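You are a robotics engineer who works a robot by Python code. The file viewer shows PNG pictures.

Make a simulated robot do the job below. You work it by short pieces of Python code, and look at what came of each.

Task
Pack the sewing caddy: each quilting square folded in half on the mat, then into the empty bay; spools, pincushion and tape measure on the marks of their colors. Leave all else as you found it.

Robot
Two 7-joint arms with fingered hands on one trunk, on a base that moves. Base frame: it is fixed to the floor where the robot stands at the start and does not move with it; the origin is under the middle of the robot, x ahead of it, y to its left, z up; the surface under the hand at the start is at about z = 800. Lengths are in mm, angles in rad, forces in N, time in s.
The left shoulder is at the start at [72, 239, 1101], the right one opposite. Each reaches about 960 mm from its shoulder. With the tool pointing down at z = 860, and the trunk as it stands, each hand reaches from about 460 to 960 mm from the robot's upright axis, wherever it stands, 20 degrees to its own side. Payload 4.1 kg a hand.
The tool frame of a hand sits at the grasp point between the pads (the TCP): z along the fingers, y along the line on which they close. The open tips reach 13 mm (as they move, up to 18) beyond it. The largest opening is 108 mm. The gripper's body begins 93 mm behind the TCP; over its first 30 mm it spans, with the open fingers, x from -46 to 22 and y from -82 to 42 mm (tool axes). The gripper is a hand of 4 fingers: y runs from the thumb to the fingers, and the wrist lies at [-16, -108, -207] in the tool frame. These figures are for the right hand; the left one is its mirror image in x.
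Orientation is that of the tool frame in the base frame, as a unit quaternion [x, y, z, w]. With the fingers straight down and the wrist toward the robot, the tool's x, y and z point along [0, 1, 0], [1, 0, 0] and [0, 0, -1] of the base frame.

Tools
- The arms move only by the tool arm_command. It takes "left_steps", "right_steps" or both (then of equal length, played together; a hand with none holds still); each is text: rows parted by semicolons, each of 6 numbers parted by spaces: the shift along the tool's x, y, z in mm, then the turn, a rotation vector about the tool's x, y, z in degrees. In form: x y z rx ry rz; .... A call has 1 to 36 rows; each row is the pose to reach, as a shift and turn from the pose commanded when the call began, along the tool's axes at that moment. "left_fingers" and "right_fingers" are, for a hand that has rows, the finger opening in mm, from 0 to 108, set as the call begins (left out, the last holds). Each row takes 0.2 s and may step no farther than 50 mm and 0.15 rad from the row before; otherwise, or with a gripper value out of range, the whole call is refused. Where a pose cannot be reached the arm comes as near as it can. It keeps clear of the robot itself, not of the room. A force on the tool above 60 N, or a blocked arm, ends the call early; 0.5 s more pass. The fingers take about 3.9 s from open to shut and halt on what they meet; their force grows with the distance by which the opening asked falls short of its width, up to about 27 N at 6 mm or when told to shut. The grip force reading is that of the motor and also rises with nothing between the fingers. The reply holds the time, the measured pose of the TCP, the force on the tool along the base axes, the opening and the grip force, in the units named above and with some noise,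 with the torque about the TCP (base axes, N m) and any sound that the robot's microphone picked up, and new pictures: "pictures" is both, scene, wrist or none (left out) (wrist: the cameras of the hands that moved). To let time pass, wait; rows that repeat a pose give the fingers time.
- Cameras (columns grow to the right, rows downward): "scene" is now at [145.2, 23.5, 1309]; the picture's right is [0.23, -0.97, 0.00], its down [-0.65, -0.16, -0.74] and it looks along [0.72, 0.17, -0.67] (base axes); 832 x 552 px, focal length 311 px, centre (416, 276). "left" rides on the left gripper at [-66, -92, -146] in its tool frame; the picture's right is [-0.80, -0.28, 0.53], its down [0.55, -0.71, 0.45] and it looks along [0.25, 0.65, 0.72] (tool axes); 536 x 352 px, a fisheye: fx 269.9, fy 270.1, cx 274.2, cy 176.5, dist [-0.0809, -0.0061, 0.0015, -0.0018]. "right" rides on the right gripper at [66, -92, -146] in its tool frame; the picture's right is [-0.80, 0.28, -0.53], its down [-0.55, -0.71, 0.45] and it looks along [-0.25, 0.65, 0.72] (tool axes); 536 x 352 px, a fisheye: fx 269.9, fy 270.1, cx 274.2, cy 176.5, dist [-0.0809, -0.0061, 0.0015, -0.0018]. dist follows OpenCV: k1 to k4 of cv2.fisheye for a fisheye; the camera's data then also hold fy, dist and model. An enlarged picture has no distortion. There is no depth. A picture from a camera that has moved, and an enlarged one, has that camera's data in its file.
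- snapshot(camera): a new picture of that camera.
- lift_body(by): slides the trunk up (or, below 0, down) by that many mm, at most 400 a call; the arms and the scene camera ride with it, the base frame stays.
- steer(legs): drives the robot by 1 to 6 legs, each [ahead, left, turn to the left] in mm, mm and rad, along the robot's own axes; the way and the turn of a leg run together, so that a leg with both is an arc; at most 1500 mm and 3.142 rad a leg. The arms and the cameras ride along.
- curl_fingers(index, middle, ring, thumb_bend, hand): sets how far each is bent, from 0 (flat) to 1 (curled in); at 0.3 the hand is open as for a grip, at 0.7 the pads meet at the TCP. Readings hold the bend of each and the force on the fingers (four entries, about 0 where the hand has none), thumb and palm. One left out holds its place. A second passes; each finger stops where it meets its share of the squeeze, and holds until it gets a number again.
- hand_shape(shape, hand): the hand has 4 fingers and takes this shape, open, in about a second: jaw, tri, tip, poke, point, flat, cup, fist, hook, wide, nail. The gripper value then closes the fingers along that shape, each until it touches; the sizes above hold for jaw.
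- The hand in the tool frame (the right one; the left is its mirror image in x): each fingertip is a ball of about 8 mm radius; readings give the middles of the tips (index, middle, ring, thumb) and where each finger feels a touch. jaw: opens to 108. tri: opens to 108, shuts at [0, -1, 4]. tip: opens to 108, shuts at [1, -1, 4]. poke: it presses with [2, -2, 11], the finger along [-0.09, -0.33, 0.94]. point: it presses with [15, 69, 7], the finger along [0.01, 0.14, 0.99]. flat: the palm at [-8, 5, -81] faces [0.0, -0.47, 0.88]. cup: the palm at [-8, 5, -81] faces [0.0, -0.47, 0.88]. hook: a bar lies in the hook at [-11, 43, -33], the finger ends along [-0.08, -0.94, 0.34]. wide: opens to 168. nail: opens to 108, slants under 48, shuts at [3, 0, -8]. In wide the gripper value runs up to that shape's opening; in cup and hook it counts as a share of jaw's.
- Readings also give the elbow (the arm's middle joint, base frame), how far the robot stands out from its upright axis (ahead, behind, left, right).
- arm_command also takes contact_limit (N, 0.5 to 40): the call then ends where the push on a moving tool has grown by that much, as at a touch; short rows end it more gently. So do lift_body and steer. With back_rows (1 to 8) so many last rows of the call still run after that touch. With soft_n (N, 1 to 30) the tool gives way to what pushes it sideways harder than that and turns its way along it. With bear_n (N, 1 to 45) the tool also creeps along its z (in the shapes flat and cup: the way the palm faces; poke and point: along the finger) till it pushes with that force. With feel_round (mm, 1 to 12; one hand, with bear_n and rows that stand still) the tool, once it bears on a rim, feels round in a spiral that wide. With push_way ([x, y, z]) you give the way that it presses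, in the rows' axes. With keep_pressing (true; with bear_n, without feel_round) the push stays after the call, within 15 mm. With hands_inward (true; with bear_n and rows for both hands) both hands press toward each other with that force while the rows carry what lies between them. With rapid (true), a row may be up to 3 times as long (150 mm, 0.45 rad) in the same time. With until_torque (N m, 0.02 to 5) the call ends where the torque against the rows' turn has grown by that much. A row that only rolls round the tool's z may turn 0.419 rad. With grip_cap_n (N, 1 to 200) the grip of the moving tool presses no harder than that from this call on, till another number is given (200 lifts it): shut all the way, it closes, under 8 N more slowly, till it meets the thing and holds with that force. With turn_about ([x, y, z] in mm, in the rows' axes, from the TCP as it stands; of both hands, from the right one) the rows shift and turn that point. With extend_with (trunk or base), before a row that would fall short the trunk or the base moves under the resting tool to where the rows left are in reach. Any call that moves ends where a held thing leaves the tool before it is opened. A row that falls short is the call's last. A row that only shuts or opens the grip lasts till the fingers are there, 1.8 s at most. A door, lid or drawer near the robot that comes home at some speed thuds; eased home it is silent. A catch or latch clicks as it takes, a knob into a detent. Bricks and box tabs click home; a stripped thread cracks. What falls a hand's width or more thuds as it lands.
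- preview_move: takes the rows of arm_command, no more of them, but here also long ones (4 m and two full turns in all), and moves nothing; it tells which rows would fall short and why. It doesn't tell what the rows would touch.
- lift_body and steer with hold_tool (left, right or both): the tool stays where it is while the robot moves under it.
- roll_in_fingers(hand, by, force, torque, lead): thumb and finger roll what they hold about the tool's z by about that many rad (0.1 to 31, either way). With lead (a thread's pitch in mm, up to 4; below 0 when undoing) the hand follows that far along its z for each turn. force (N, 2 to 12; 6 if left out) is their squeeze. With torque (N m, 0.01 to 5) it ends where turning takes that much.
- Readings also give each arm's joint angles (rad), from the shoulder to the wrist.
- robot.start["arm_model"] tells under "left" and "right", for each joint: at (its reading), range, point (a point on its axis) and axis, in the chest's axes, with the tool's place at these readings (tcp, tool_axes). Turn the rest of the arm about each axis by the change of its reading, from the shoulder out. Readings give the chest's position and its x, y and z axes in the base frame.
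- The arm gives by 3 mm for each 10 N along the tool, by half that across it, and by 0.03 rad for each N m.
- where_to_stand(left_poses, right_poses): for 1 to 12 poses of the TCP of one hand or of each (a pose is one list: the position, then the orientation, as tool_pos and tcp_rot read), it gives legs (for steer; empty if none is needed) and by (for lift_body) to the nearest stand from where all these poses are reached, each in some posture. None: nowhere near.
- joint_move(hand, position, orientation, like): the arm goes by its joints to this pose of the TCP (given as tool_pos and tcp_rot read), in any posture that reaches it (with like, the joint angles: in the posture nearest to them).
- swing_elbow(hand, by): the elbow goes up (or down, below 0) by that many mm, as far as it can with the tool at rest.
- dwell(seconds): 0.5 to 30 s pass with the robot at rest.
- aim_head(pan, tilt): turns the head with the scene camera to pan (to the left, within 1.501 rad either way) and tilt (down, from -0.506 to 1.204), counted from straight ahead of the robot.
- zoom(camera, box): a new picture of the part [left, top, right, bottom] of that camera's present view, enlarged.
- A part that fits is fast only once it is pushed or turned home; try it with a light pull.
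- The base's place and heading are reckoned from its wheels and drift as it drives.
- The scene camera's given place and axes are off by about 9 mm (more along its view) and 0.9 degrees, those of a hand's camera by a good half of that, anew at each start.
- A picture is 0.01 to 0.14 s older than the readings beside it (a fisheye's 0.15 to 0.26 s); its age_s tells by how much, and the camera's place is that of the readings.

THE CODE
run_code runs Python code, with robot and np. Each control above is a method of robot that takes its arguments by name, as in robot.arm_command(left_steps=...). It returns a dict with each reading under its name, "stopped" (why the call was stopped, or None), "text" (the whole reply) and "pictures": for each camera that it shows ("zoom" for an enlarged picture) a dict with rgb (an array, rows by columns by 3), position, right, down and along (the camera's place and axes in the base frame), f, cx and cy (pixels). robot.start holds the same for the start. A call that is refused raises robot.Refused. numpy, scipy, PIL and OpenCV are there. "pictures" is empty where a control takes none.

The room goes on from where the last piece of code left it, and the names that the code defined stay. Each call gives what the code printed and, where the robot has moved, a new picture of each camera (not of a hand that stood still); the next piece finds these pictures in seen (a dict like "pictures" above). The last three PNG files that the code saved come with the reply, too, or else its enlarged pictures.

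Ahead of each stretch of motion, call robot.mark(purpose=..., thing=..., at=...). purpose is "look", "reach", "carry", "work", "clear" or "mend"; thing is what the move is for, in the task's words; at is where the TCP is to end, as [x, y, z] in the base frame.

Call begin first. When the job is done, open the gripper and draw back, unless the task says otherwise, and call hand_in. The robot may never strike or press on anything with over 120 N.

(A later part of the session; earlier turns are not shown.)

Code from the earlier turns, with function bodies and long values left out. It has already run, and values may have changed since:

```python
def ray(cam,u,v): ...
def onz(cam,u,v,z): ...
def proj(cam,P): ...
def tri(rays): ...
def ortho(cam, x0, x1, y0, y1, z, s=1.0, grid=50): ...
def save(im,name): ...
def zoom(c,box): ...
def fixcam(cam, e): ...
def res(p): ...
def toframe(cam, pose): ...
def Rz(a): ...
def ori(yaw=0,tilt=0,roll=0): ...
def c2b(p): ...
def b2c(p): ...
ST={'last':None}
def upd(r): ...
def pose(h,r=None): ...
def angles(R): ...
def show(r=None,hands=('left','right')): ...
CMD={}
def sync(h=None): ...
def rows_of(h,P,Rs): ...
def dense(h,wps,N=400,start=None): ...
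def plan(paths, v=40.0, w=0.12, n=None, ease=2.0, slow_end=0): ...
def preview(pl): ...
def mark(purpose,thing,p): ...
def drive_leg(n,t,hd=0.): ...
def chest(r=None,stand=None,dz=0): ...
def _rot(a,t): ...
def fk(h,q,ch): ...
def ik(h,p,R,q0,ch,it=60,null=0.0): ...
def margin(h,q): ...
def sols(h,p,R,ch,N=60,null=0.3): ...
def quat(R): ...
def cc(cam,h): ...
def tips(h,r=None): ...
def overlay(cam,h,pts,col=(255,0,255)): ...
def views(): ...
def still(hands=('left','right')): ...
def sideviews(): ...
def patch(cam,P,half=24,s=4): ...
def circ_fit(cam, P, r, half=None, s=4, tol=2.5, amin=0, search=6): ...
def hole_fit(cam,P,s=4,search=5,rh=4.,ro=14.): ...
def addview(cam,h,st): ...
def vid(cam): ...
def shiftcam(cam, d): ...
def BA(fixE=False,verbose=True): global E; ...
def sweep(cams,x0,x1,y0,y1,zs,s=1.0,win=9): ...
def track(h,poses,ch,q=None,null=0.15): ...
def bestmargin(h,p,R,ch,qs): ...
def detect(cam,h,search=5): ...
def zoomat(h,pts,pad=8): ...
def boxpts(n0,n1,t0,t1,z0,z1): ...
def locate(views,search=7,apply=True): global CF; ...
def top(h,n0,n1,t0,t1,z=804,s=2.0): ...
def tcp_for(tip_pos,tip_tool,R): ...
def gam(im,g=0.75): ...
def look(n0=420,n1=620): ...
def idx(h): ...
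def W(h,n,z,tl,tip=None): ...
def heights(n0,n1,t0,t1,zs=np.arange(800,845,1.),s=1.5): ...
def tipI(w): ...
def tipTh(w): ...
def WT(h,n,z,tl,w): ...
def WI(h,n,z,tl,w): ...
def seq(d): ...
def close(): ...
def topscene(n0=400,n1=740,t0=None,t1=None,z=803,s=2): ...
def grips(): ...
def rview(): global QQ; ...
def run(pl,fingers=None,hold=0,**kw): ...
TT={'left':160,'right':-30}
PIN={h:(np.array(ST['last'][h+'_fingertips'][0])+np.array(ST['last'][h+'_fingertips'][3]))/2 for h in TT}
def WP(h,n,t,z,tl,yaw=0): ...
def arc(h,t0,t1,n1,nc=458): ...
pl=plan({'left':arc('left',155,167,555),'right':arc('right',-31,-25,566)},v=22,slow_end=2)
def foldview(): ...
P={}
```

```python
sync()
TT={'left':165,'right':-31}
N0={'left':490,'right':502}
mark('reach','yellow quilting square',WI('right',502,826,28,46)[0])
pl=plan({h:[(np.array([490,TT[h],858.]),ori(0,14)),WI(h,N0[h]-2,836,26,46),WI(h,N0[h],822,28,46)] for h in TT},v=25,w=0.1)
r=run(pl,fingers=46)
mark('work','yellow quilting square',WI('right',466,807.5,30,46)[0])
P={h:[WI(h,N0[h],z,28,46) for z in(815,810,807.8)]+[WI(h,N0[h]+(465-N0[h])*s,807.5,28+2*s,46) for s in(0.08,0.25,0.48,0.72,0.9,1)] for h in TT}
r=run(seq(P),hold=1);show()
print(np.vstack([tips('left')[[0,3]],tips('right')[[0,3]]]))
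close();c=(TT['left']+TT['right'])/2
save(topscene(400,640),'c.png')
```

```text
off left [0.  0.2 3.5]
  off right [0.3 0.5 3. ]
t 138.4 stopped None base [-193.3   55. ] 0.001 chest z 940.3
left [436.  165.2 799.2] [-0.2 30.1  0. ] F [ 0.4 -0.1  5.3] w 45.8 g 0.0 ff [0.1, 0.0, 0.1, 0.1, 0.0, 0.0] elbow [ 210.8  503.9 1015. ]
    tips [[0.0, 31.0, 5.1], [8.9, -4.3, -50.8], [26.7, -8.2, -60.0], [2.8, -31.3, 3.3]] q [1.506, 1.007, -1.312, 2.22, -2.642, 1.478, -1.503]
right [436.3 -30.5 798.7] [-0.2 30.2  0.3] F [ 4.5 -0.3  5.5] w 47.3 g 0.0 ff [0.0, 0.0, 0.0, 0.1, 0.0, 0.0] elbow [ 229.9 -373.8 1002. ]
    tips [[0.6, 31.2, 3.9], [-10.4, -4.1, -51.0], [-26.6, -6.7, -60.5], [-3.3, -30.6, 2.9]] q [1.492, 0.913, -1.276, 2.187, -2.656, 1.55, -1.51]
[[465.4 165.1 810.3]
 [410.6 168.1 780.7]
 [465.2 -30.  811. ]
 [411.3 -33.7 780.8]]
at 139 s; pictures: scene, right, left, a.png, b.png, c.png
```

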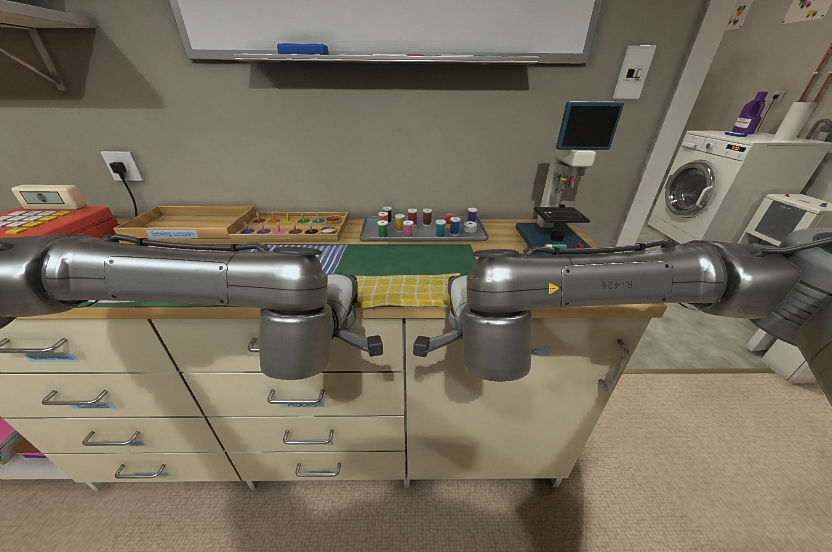

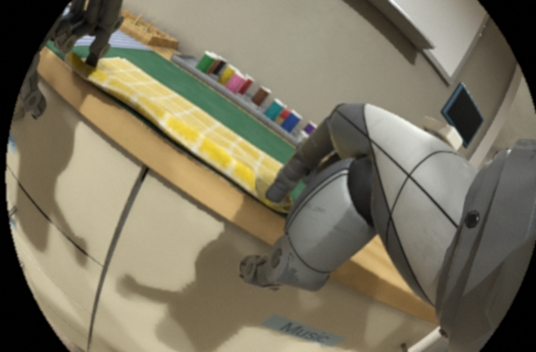

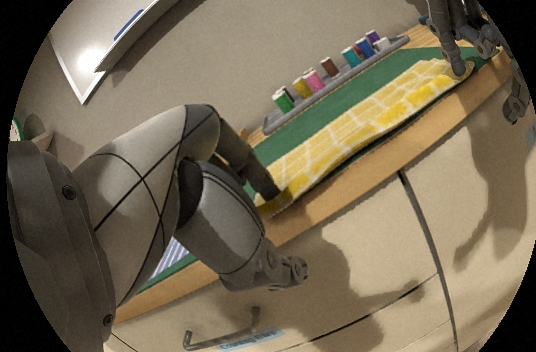

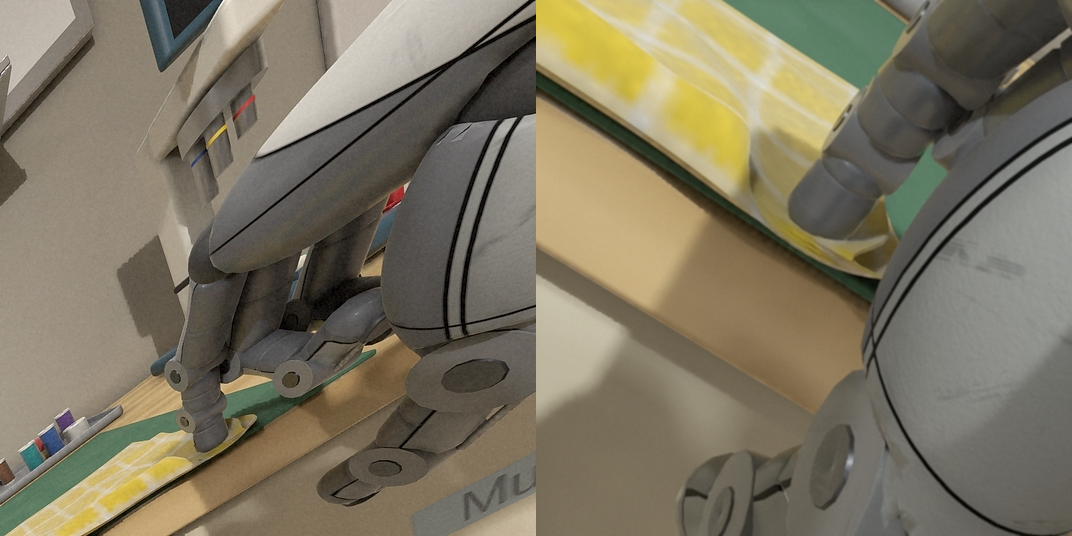

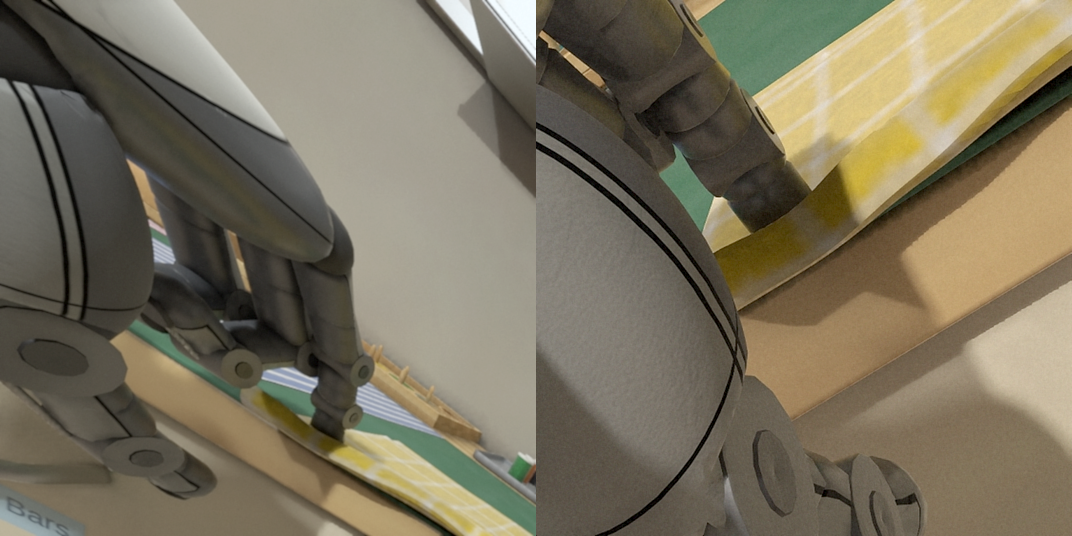

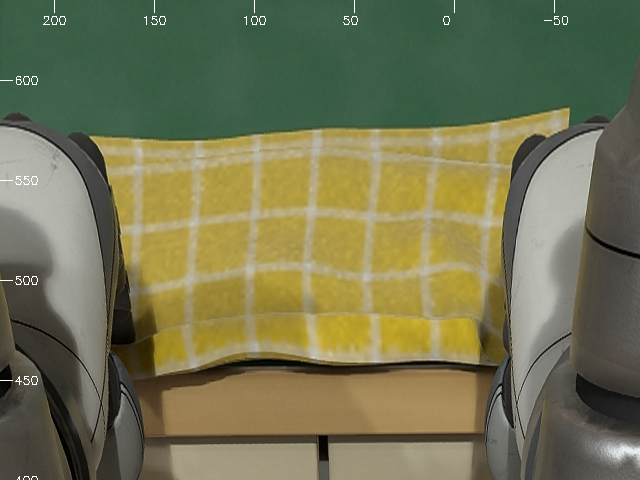

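```python
mark('mend','yellow quilting square',WI('right',499,809,14,46)[0])
N1={'left':494,'right':499}
P={h:[WI(h,465,808.8,28,46),WI(h,466,809,24,46)]+[WI(h,466+(N1[h]-466)*s,809,tl,46) for s,tl in((0.1,21),(0.3,18),(0.52,16),(0.74,15),(0.92,14),(1,14))] for h in TT}
r=run(seq(P),hold=1);show()
print(np.vstack([tips('left')[[0,3]],tips('right')[[0,3]]]))
close();save(zoomat('scene',boxpts(440,620,c-150,c+150,800,830),1)['rgb'],'c.png')
```

```text
off left [-0.5 -0.3  2. ]
  off right [-1.   1.4  2.1]
t 140.9 stopped None base [-193.3   55. ] 0.001 chest z 940.1
left [462.4 164.7 807.7] [ 0.  14.2 -0. ] F [-2.4  0.7  3.8] w 47.3 g 0.0 ff [0.0, 0.0, 0.0, 0.0, 0.0, 0.0] elbow [ 212.7  497.8 1033. ]
    tips [[-0.1, 33.2, 4.8], [8.9, -4.3, -50.8], [26.7, -8.2, -60.0], [2.8, -31.3, 3.3]] q [1.562, 1.004, -1.279, 1.937, -2.253, 1.318, -1.756]
right [466.9 -29.6 807.8] [ 0.2 14.1  0.1] F [-3.8  1.9  2.2] w 47.7 g 0.1 ff [0.0, 0.1, 0.0, 0.0, 0.0, 0.1] elbow [ 229.5 -369.3 1019. ]
    tips [[-0.5, 33.1, 3.4], [-10.4, -4.1, -51.0], [-26.6, -6.7, -60.5], [-3.3, -30.6, 2.9]] q [1.539, 0.916, -1.225, 1.894, -2.278, 1.375, -1.766]
[[495.8 164.6 811.2]
 [432.9 167.5 796.8]
 [499.8 -30.  812.6]
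 [437.9 -33.  797.5]]
at 141 s; pictures: scene, right, left, a.png, b.png, c.png
```

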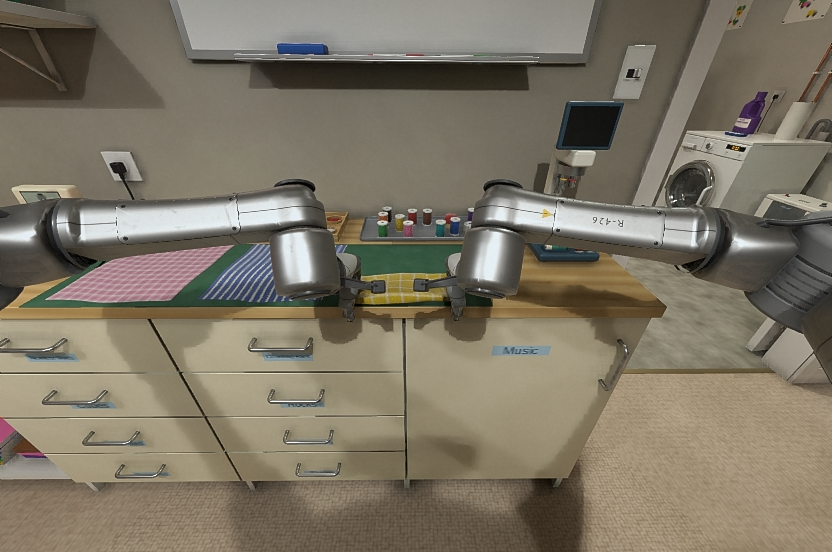

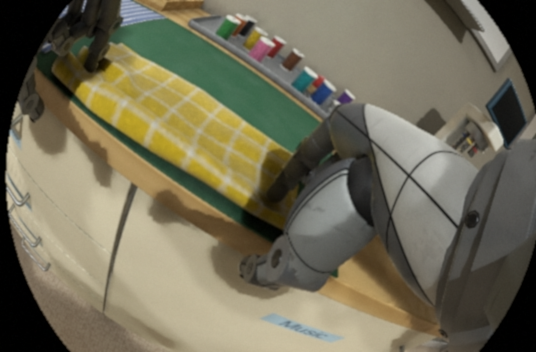

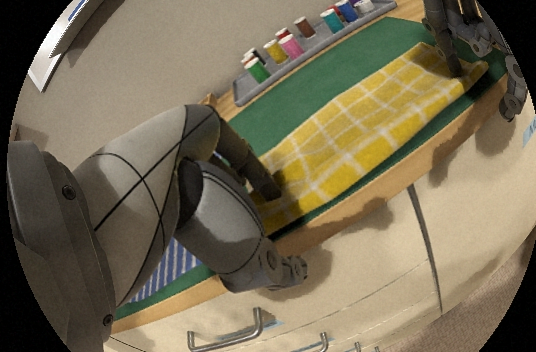

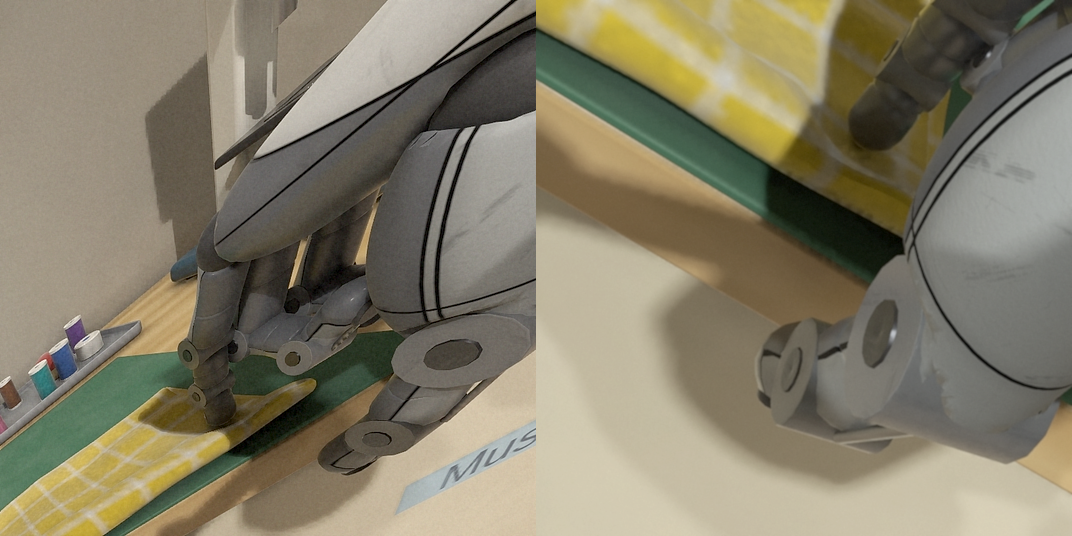

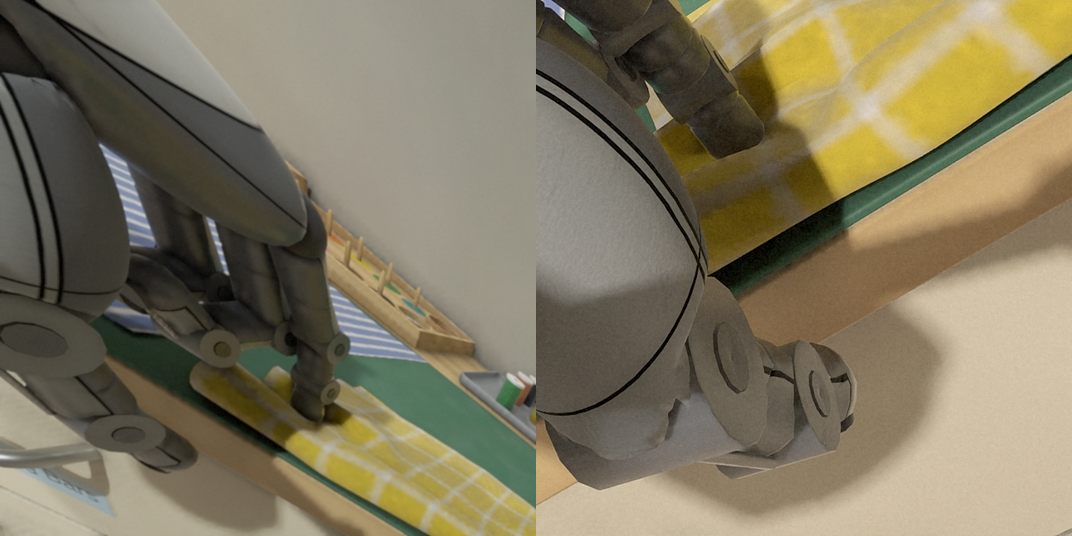

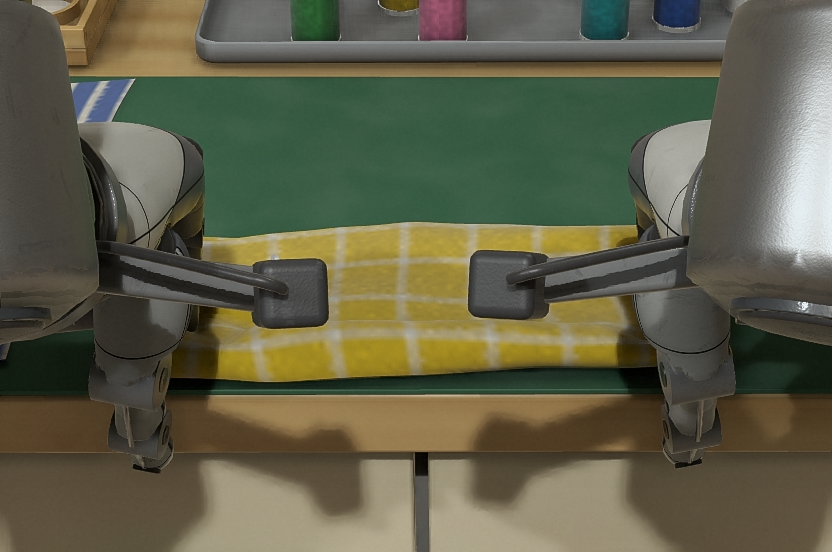

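```python
def edge_nz(t,n0=425,n1=520,hands=('left','right'),col=None):
    out=[];rows=[]
    for h in ('scene',)+tuple(hands):
        cam=zoomat(h,boxpts(n0,n1,t-12,t+12,795,825),2)
        if cam is None: continue
        c=cc(cam,h);rows.append(c)
    return rows
bxs={'left':135,'right':-5}
ims=[]
for h,t in bxs.items():
    cs_=[cc(zoomat(k,boxpts(435,510,t-35,t+35,795,825),2),k) for k in('scene',h,'left' if h=='right' else 'right')]
    ims.append(np.hstack([gam(ortho(c_,435,520,t-40,t+40,803,4,grid=10)) for c_ in cs_]));print(h,[c_['position'] for c_ in cs_])
save(np.vstack(ims),'a.png')
```

```text
left [array([ -26.7,   47.7, 1173.8]), array([333.9, 102.8, 933.3]), array([337.8,  30.9, 930.8])]
right [array([ -26.7,   47.7, 1173.8]), array([337.8,  30.9, 930.8]), array([333.9, 102.8, 933.3])]
at 141 s; pictures: a.png
```

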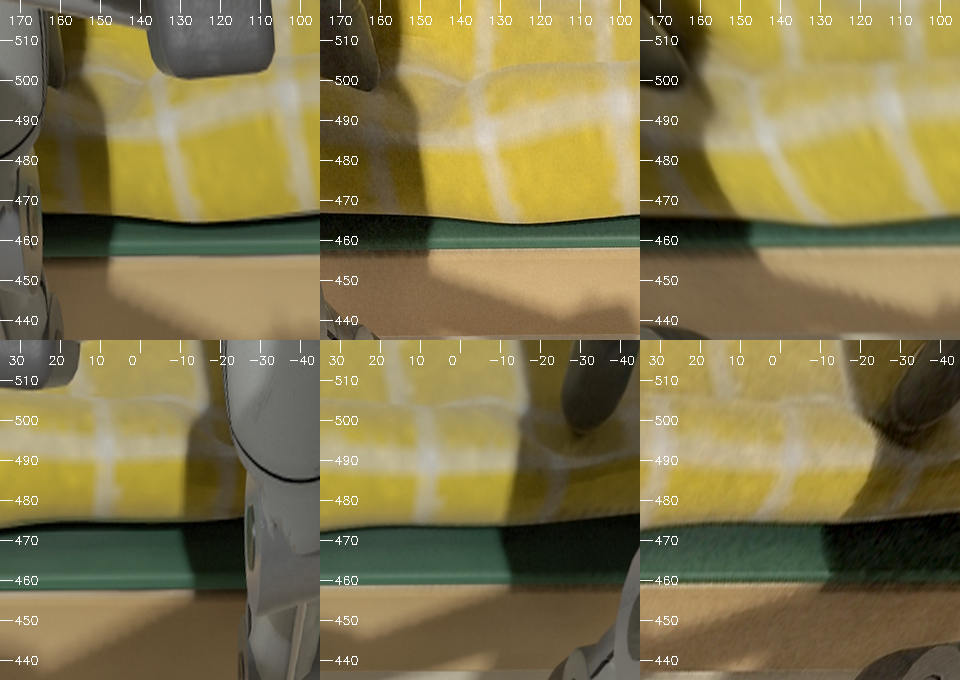

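```python
mark('work','yellow quilting square',WT('right',476,813.5,22,0)[0])
NE={'left':471,'right':476}
P={h:[WT(h,n,z,tl,46) for n,z,tl in((437,801,16),(443,805,19),(448,809,21))] for h in TT}
r=run(seq(P));show()
ws=[41,35,30,24,18,13,7,2,0,0]
ss=[0.1,0.25,0.42,0.58,0.73,0.86,0.95,1,1,1]
P={h:[WT(h,450+(NE[h]-450)*s,min(813.5,811.5+i),22,w_) for i,(s,w_) in enumerate(zip(ss,ws))] for h in TT}
r=run(seq(P),fingers=0,hold=3,grip_cap_n=10);show()
print(np.vstack([tips('left')[[0,3]],tips('right')[[0,3]]]))
close();save(zoomat('scene',boxpts(440,620,c-150,c+150,800,830),1)['rgb'],'c.png')
```

```text
t 142.1 stopped None base [-193.3   55. ] 0.001 chest z 940.1
left [475.9 165.6 823. ] [-0.  20.7 -0.1] F [-0.6 -0.7 -0.6] w 45.4 g 0.1 ff [0.0, 0.1, 0.1, 0.0, 0.1, 0.0] elbow [ 210.2  499.8 1036. ]
    tips [[-0.1, 31.4, 4.3], [8.9, -4.3, -50.8], [26.7, -8.2, -60.0], [2.8, -31.3, 3.3]] q [1.566, 1.012, -1.276, 1.976, -2.367, 1.321, -1.707]
right [475.9 -30.2 823.9] [ 0.3 21.   0.1] F [-0.6  1.2 -0.8] w 46.7 g 0.1 ff [0.1, 0.0, 0.1, 0.0, 0.0, 0.0] elbow [ 227.5 -371.7 1023. ]
    tips [[-0.5, 31.3, 4.5], [-10.4, -4.1, -51.0], [-26.6, -6.7, -60.5], [-3.3, -30.6, 2.9]] q [1.55, 0.927, -1.227, 1.951, -2.395, 1.389, -1.707]
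  off left [-3.5  0.4  4.4]
  off right [-2.7  0.8  2.5]
t 145.1 stopped None base [-193.4   54.9] 0.001 chest z 940.2
left [474.  165.4 823.3] [-0.2 21.3 -0.1] F [-7.2  1.5  6.2] w 0.0 g 9.6 ff [0.0, 0.0, 0.0, 0.0, 10.1, 0.0] elbow [ 210.2  499.8 1034. ]
    tips [[-2.9, 0.2, 3.2], [8.7, -4.3, -57.2], [27.4, -8.1, -65.2], [-0.3, -13.9, 6.3]] q [1.562, 1.012, -1.278, 1.981, -2.382, 1.321, -1.7]
right [479.8 -30.2 821.4] [ 0.2 21.7  0.1] F [-6.  -1.3  3.5] w 1.3 g 9.9 ff [0.1, 0.0, 0.0, 0.0, 7.1, 0.1] elbow [ 229.1 -370.2 1020. ]
    tips [[2.8, -5.3, 0.2], [-8.6, -2.8, -59.4], [-27.6, -5.6, -68.3], [-1.0, -20.0, 3.5]] q [1.541, 0.92, -1.234, 1.939, -2.416, 1.379, -1.705]
[[475.3 162.5 820.4]
 [463.3 165.2 812.4]
 [474.9 -27.4 819.3]
 [462.5 -31.2 810.8]]
at 147 s; pictures: scene, right, left, a.png, b.png, c.png
```

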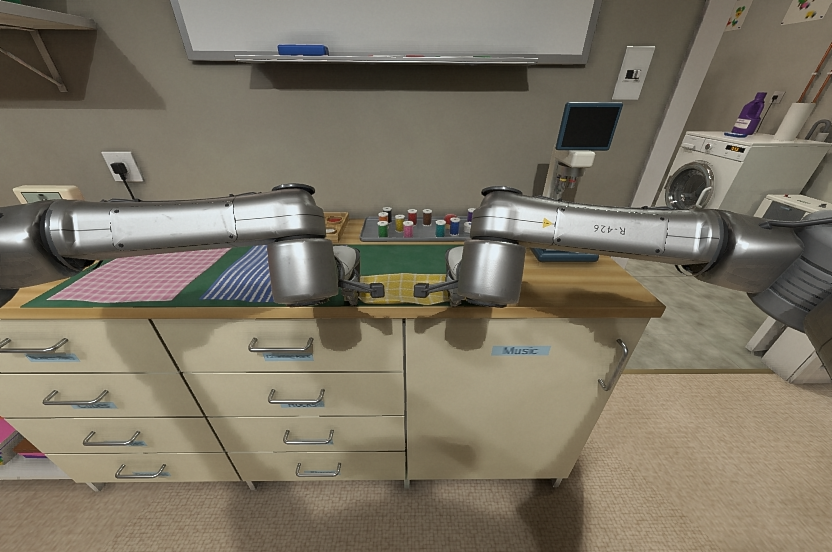

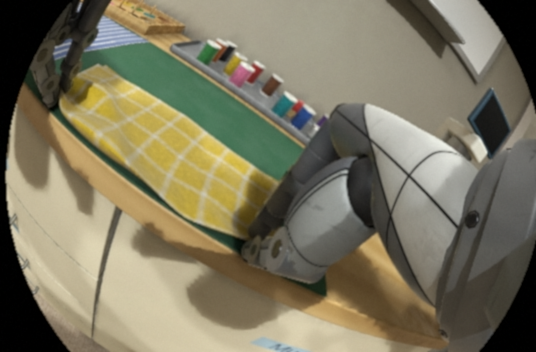

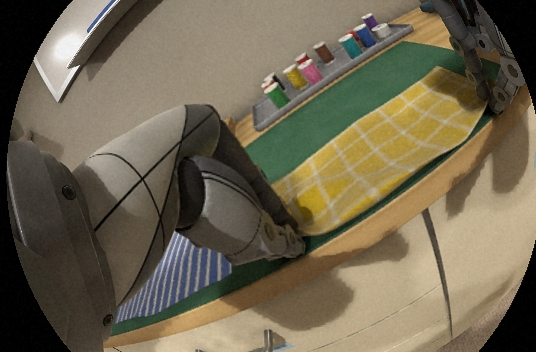

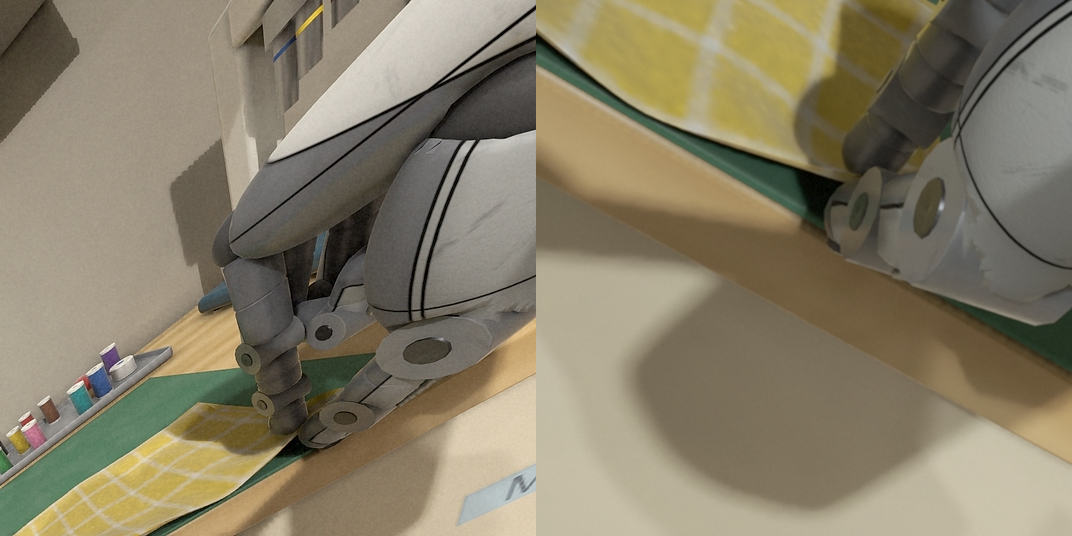

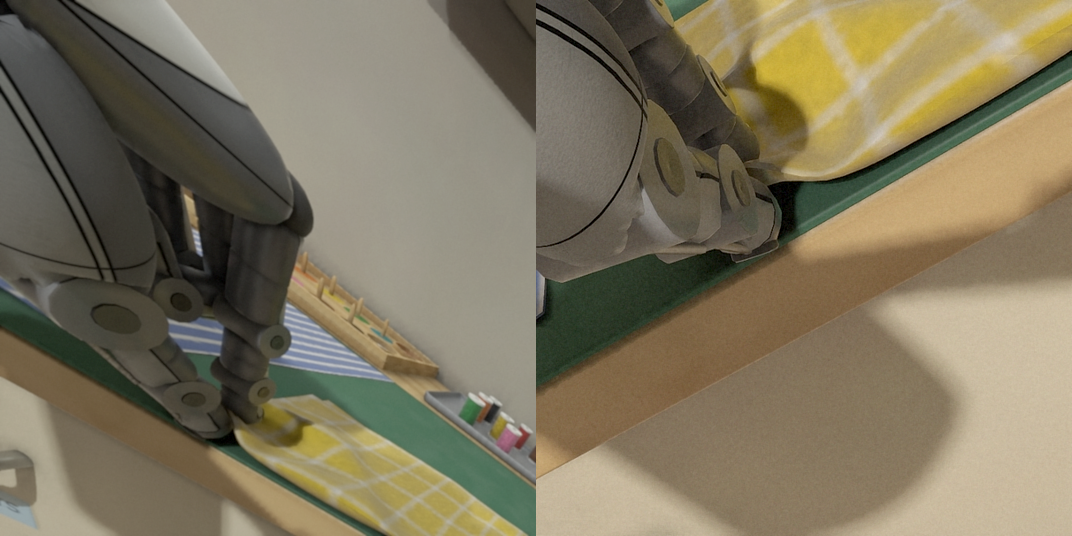

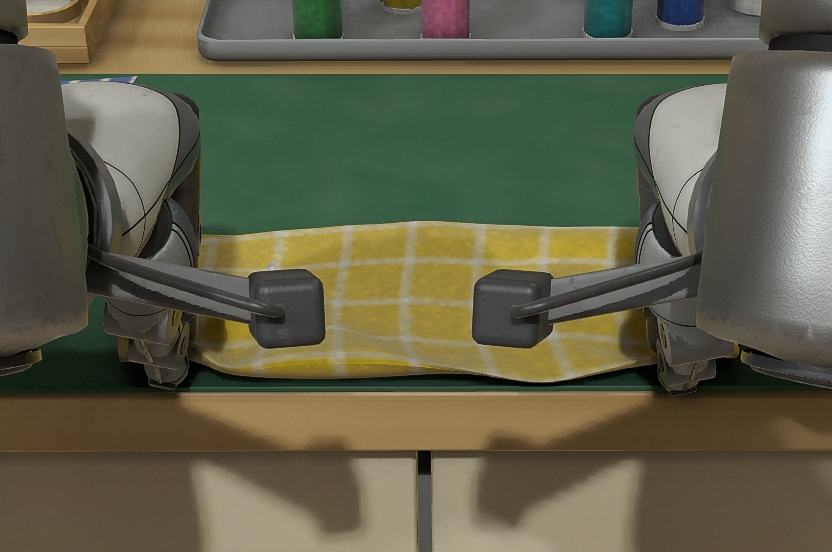

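```python
mark('carry','yellow quilting square',CMD['right'][0]+[0,0,26])
P={h:[(CMD[h][0]+d,CMD[h][1]) for d in(np.array([-3,0,5.]),np.array([-3,0,12.]),np.array([-2,0,20.]),np.array([0,0,26.]))] for h in TT}
r=run(seq(P),hold=1);show()
print(np.vstack([tips('left')[[0,3]],tips('right')[[0,3]]]))
def pinchviews():
    T={h:tips(h)[[0,3]].mean(0) for h in TT};bx={h:boxpts(T[h][0]-25,T[h][0]+25,T[h][1]-28,T[h][1]+28,T[h][2]-22,T[h][2]+22) for h in TT}
    a=zoomat('left',bx['right'],1);b=zoomat('right',bx['right'],1);c=zoomat('right',bx['left'],1);d=zoomat('left',bx['left'],1)
    save(np.hstack([gam(a['rgb'],.6),gam(b['rgb'],.6)]),'a.png');save(np.hstack([gam(c['rgb'],.6),gam(d['rgb'],.6)]),'b.png')
pinchviews();save(zoomat('scene',boxpts(440,620,c-150,c+150,800,860),1)['rgb'],'c.png')
```

```text
t 148.7 stopped None base [-193.3   55. ] 0.001 chest z 940.1
left [477.1 164.9 845.4] [-0.1 21.6 -0.1] F [-0.9  0.7 -1.4] w 0.0 g 10.0 ff [0.1, 0.1, 0.0, 0.0, 0.0, 0.0] elbow [ 207.1  499.9 1046. ]
    tips [[-3.7, 1.0, 2.8], [9.3, -2.6, -62.6], [27.3, -4.1, -71.2], [-0.3, -13.9, 6.3]] q [1.595, 1.023, -1.258, 1.97, -2.342, 1.332, -1.724]
right [482.2 -30.  846. ] [ 0.3 21.9  0.1] F [-0.4  1.  -2.3] w 0.0 g 9.8 ff [0.0, 0.0, 0.1, 0.1, 0.1, 0.0] elbow [ 225.6 -371.  1034. ]
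    tips [[2.8, -5.3, 0.2], [-8.2, -2.8, -63.4], [-26.9, -4.8, -71.2], [-1.0, -19.6, 3.5]] q [1.578, 0.934, -1.213, 1.93, -2.372, 1.386, -1.733]
[[479.  161.2 843.2]
 [466.5 164.6 834.4]
 [477.3 -27.2 843.8]
 [465.3 -31.1 835.4]]
at 152 s; pictures: scene, right, left, a.png, b.png, c.png
```

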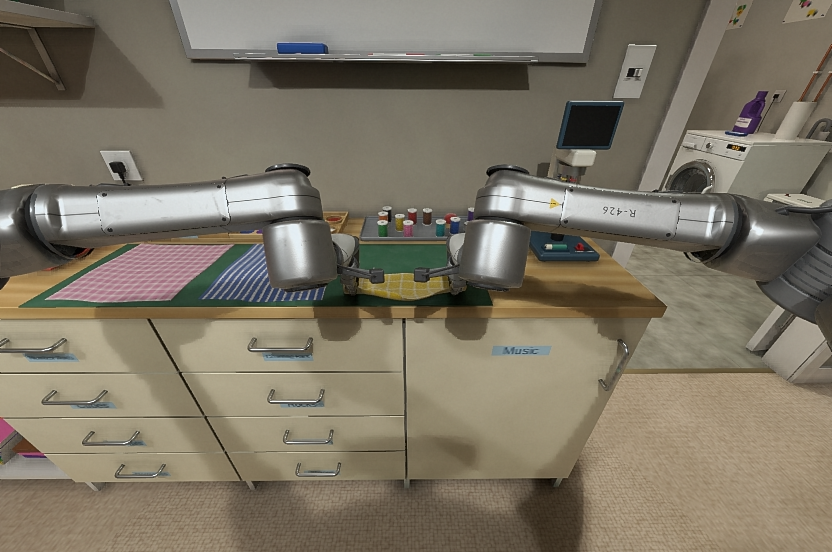

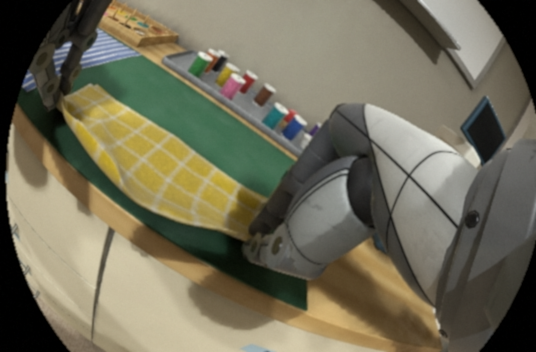

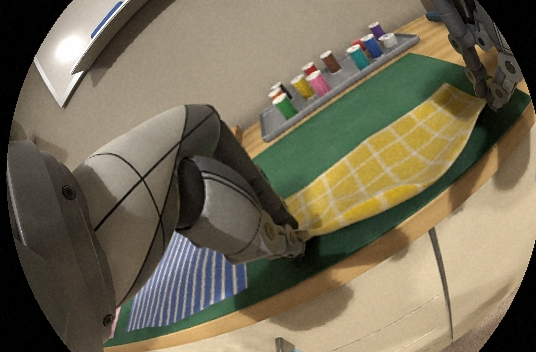

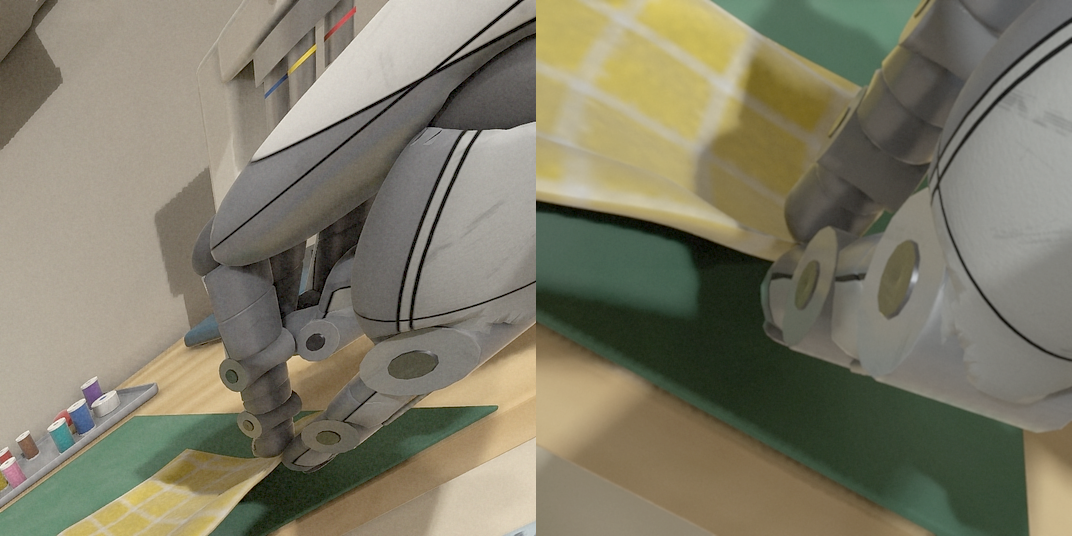

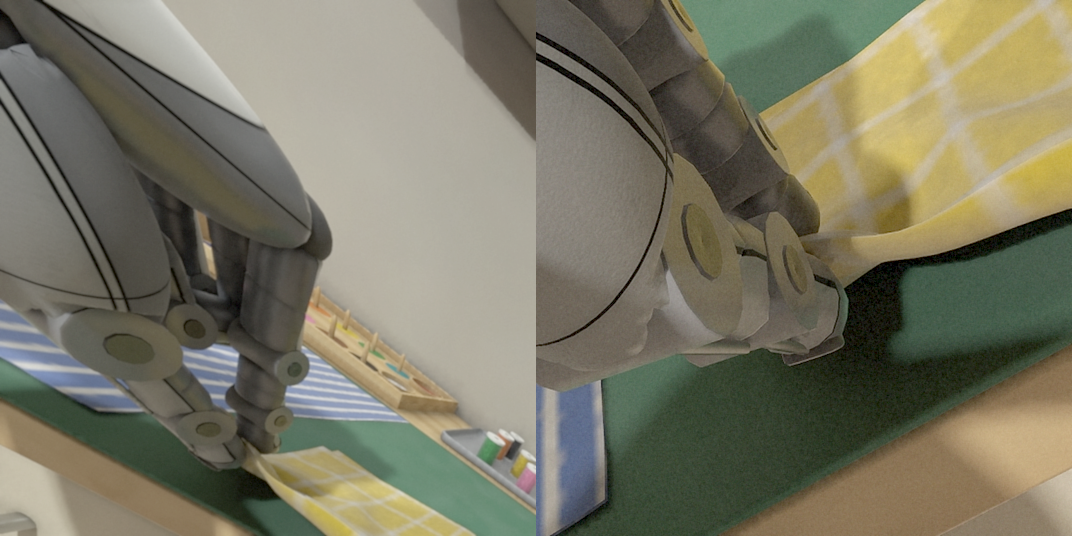

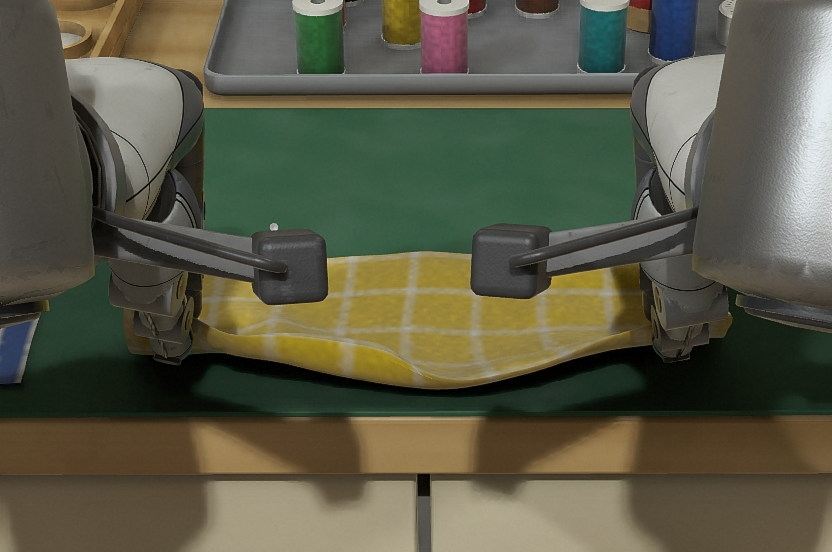

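```python
mark('mend','yellow quilting square',WT('right',480,814.5,22,0)[0])
th={h:tips(h)[3] for h in TT}
P={h:[(CMD[h][0]+np.array([469-th[h][0],0,815-th[h][2]])*s,CMD[h][1]) for s in(0.25,0.7,1)] for h in TT}
r=run(seq(P))
P={h:[WT(h,n,815,22,w_) for n,w_ in((469,8),(469,12),(470,17),(472,20),(476,20),(479,20))] for h in TT}
r=run(seq(P),fingers=20,hold=1);show();print(np.vstack([tips('left')[[0,3]],tips('right')[[0,3]]]))
pinchviews()
```

```text
t 155.0 stopped None base [-193.3   55. ] 0.001 chest z 940.1
left [494.4 164.9 824.4] [-0.  21.4 -0.1] F [-0.5  2.8  0.4] w 22.4 g 0.1 ff [0.1, 0.0, 0.1, 0.1, 0.0, 0.1] elbow [ 213.8  495.2 1033. ]
    tips [[0.2, 17.8, 4.2], [8.8, -3.3, -51.0], [26.8, -7.2, -59.8], [1.9, -18.5, 2.5]] q [1.562, 0.997, -1.278, 1.923, -2.384, 1.292, -1.73]
right [494.5 -30.3 825.1] [ 0.3 21.9  0.1] F [-1.8  1.  -1.1] w 21.9 g 0.1 ff [0.0, 0.0, 0.0, 0.1, 0.0, 0.0] elbow [ 229.9 -368.4 1022. ]
    tips [[-0.1, 18.0, 4.3], [-8.7, -3.8, -51.1], [-26.6, -6.6, -59.8], [-1.5, -18.3, 2.8]] q [1.548, 0.916, -1.232, 1.901, -2.412, 1.354, -1.73]
[[512.5 165.1 827. ]
 [478.1 166.8 815.3]
 [512.8 -30.3 827.8]
 [478.6 -31.9 815.7]]
at 155 s; pictures: scene, right, left, a.png, b.png
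```

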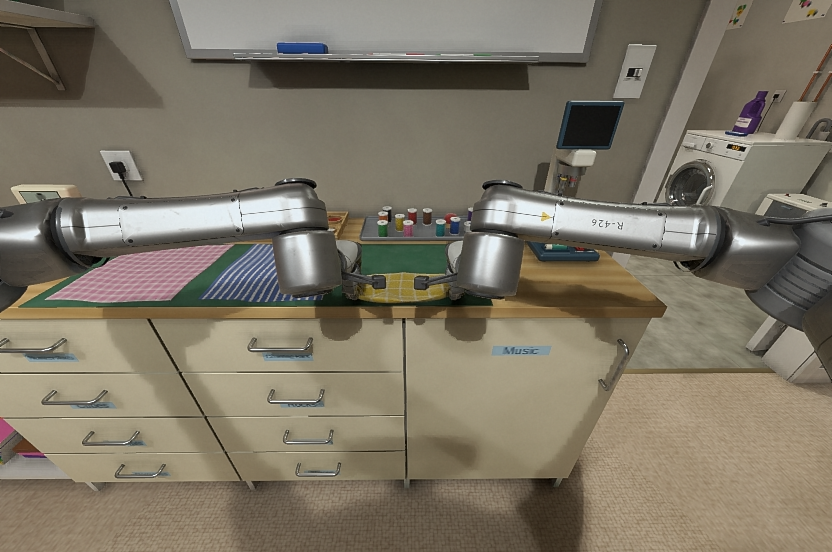

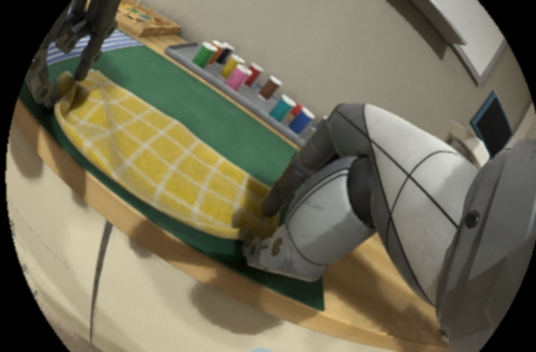

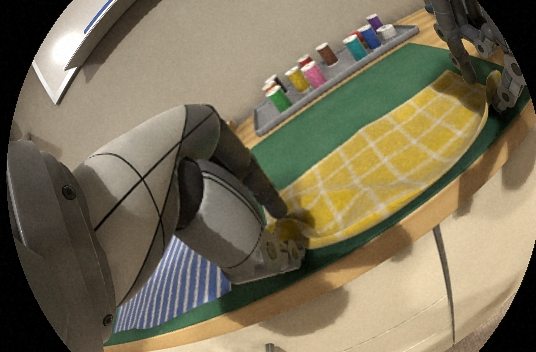

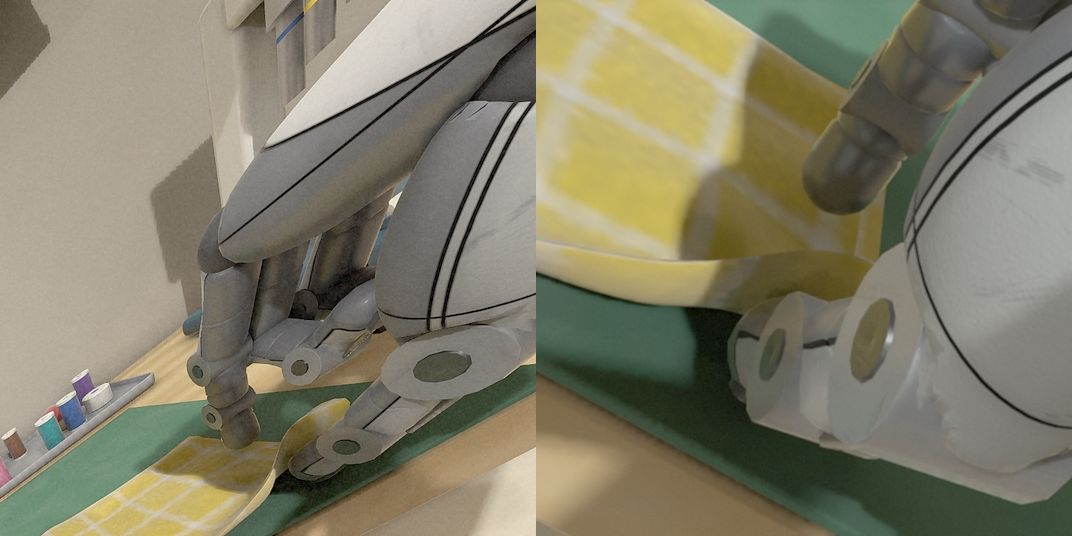

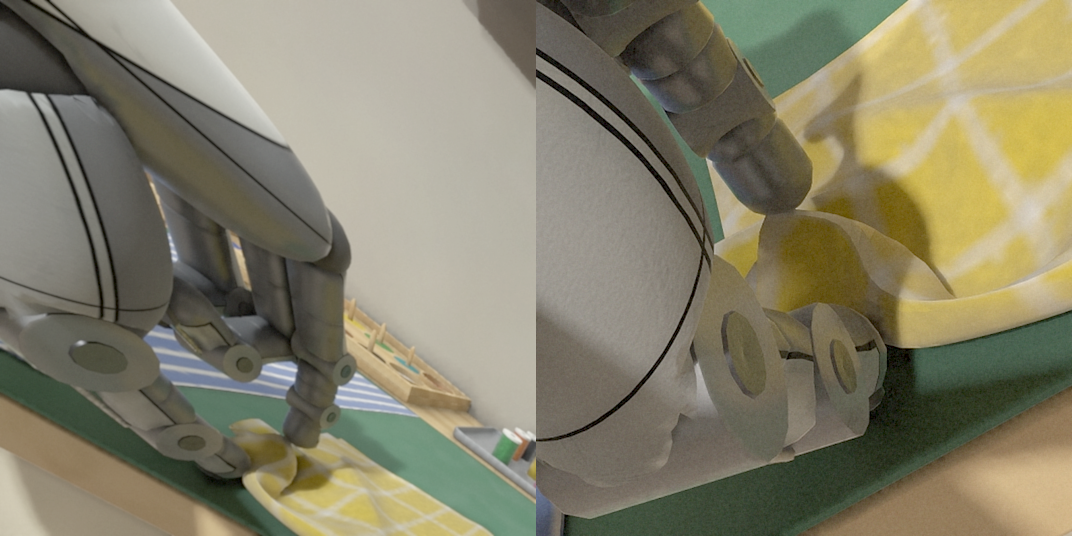

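```python
P={h:[WT(h,479.5,815,20,w_) for w_ in(16,10,5,0)] for h in TT}
r=run(seq(P),fingers=0,hold=3,grip_cap_n=10);show();print(np.vstack([tips('left')[[0,3]],tips('right')[[0,3]]]))
if min(r['left_grip_force'],r['right_grip_force'])>7:
    mark('carry','yellow quilting square',[575,-34,955])
    tl_,tr_=CMD['left'][0][1],CMD['right'][0][1]
    pl=plan({'left':[((505,tl_+1,875),ori(0,15)),((545,tl_+2,925),ori(0,8)),((575,tl_+2,955),ori(0,3))],'right':[((505,tr_-1,875),ori(0,15)),((545,tr_-2,925),ori(0,8)),((575,tr_-2,955),ori(0,3))]},v=22)
    r=run(pl,hold=1);show()
    save(zoomat('scene',boxpts(520,620,c-150,c+150,800,970),1)['rgb'],'c.png')
    a=zoom('left',[270,30,536,330]);b=zoom('right',[10,30,290,330]);save(np.hstack([gam(a['rgb']),gam(b['rgb'])]),'a.png')
else: pinchviews()
```

```text
t 156.8 stopped None base [-193.3   55. ] 0.001 chest z 940.2
left [485.8 165.6 820.6] [ 0.  20.  -0.1] F [-0.5  1.9  1.2] w 0.0 g 10.2 ff [0.0, 0.0, 0.0, 0.1, 0.8, 0.0] elbow [ 212.3  496.8 1033. ]
    tips [[-2.2, 7.3, 5.3], [8.8, -3.3, -51.0], [26.8, -7.2, -59.8], [-0.9, -8.7, 4.5]] q [1.56, 1.002, -1.276, 1.934, -2.358, 1.299, -1.731]
right [485.3 -29.6 821.4] [ 0.3 20.2  0.1] F [0.7 1.  1. ] w 0.0 g 10.5 ff [0.0, 0.1, 0.1, 0.0, 0.0, 0.1] elbow [ 229.5 -369.3 1022. ]
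    tips [[1.8, 8.7, 5.2], [-8.7, -3.8, -51.1], [-26.6, -6.6, -59.8], [0.5, -8.5, 5.4]] q [1.548, 0.916, -1.23, 1.908, -2.381, 1.365, -1.733]
[[494.5 163.4 818.1]
 [479.2 164.6 813.4]
 [495.3 -27.8 819.5]
 [479.2 -29.2 813.4]]
t 159.7 stopped None base [-193.3   55. ] 0.001 chest z 940.1
left [575.3 167.  955.1] [-0.2  2.6  0.1] F [-0.8  0.4  0.6] w 0.0 g 2.8 ff [0.0, 0.0, 0.0, 0.0, 0.0, 0.0] elbow [ 237.  425. 1086.]
    tips [[-1.2, 5.0, 4.5], [9.3, -4.5, -57.8], [26.6, -6.4, -65.7], [-1.5, -7.8, 3.0]] q [1.752, 0.838, -1.192, 1.178, -1.827, 1.347, -2.405]
right [575.3 -32.2 955.4] [0.2 3.3 0.2] F [-0.7  1.1 -2.1] w 0.0 g 9.7 ff [0.1, 0.1, 0.1, 0.1, 0.1, 0.0] elbow [ 246.5 -300.8 1079. ]
    tips [[1.8, 8.7, 5.2], [-8.8, -1.8, -63.8], [-27.2, -4.8, -70.9], [1.0, -7.2, 4.6]] q [1.742, 0.771, -1.138, 1.162, -1.887, 1.379, -2.372]
at 160 s; pictures: scene, right, left, c.png, a.png
```

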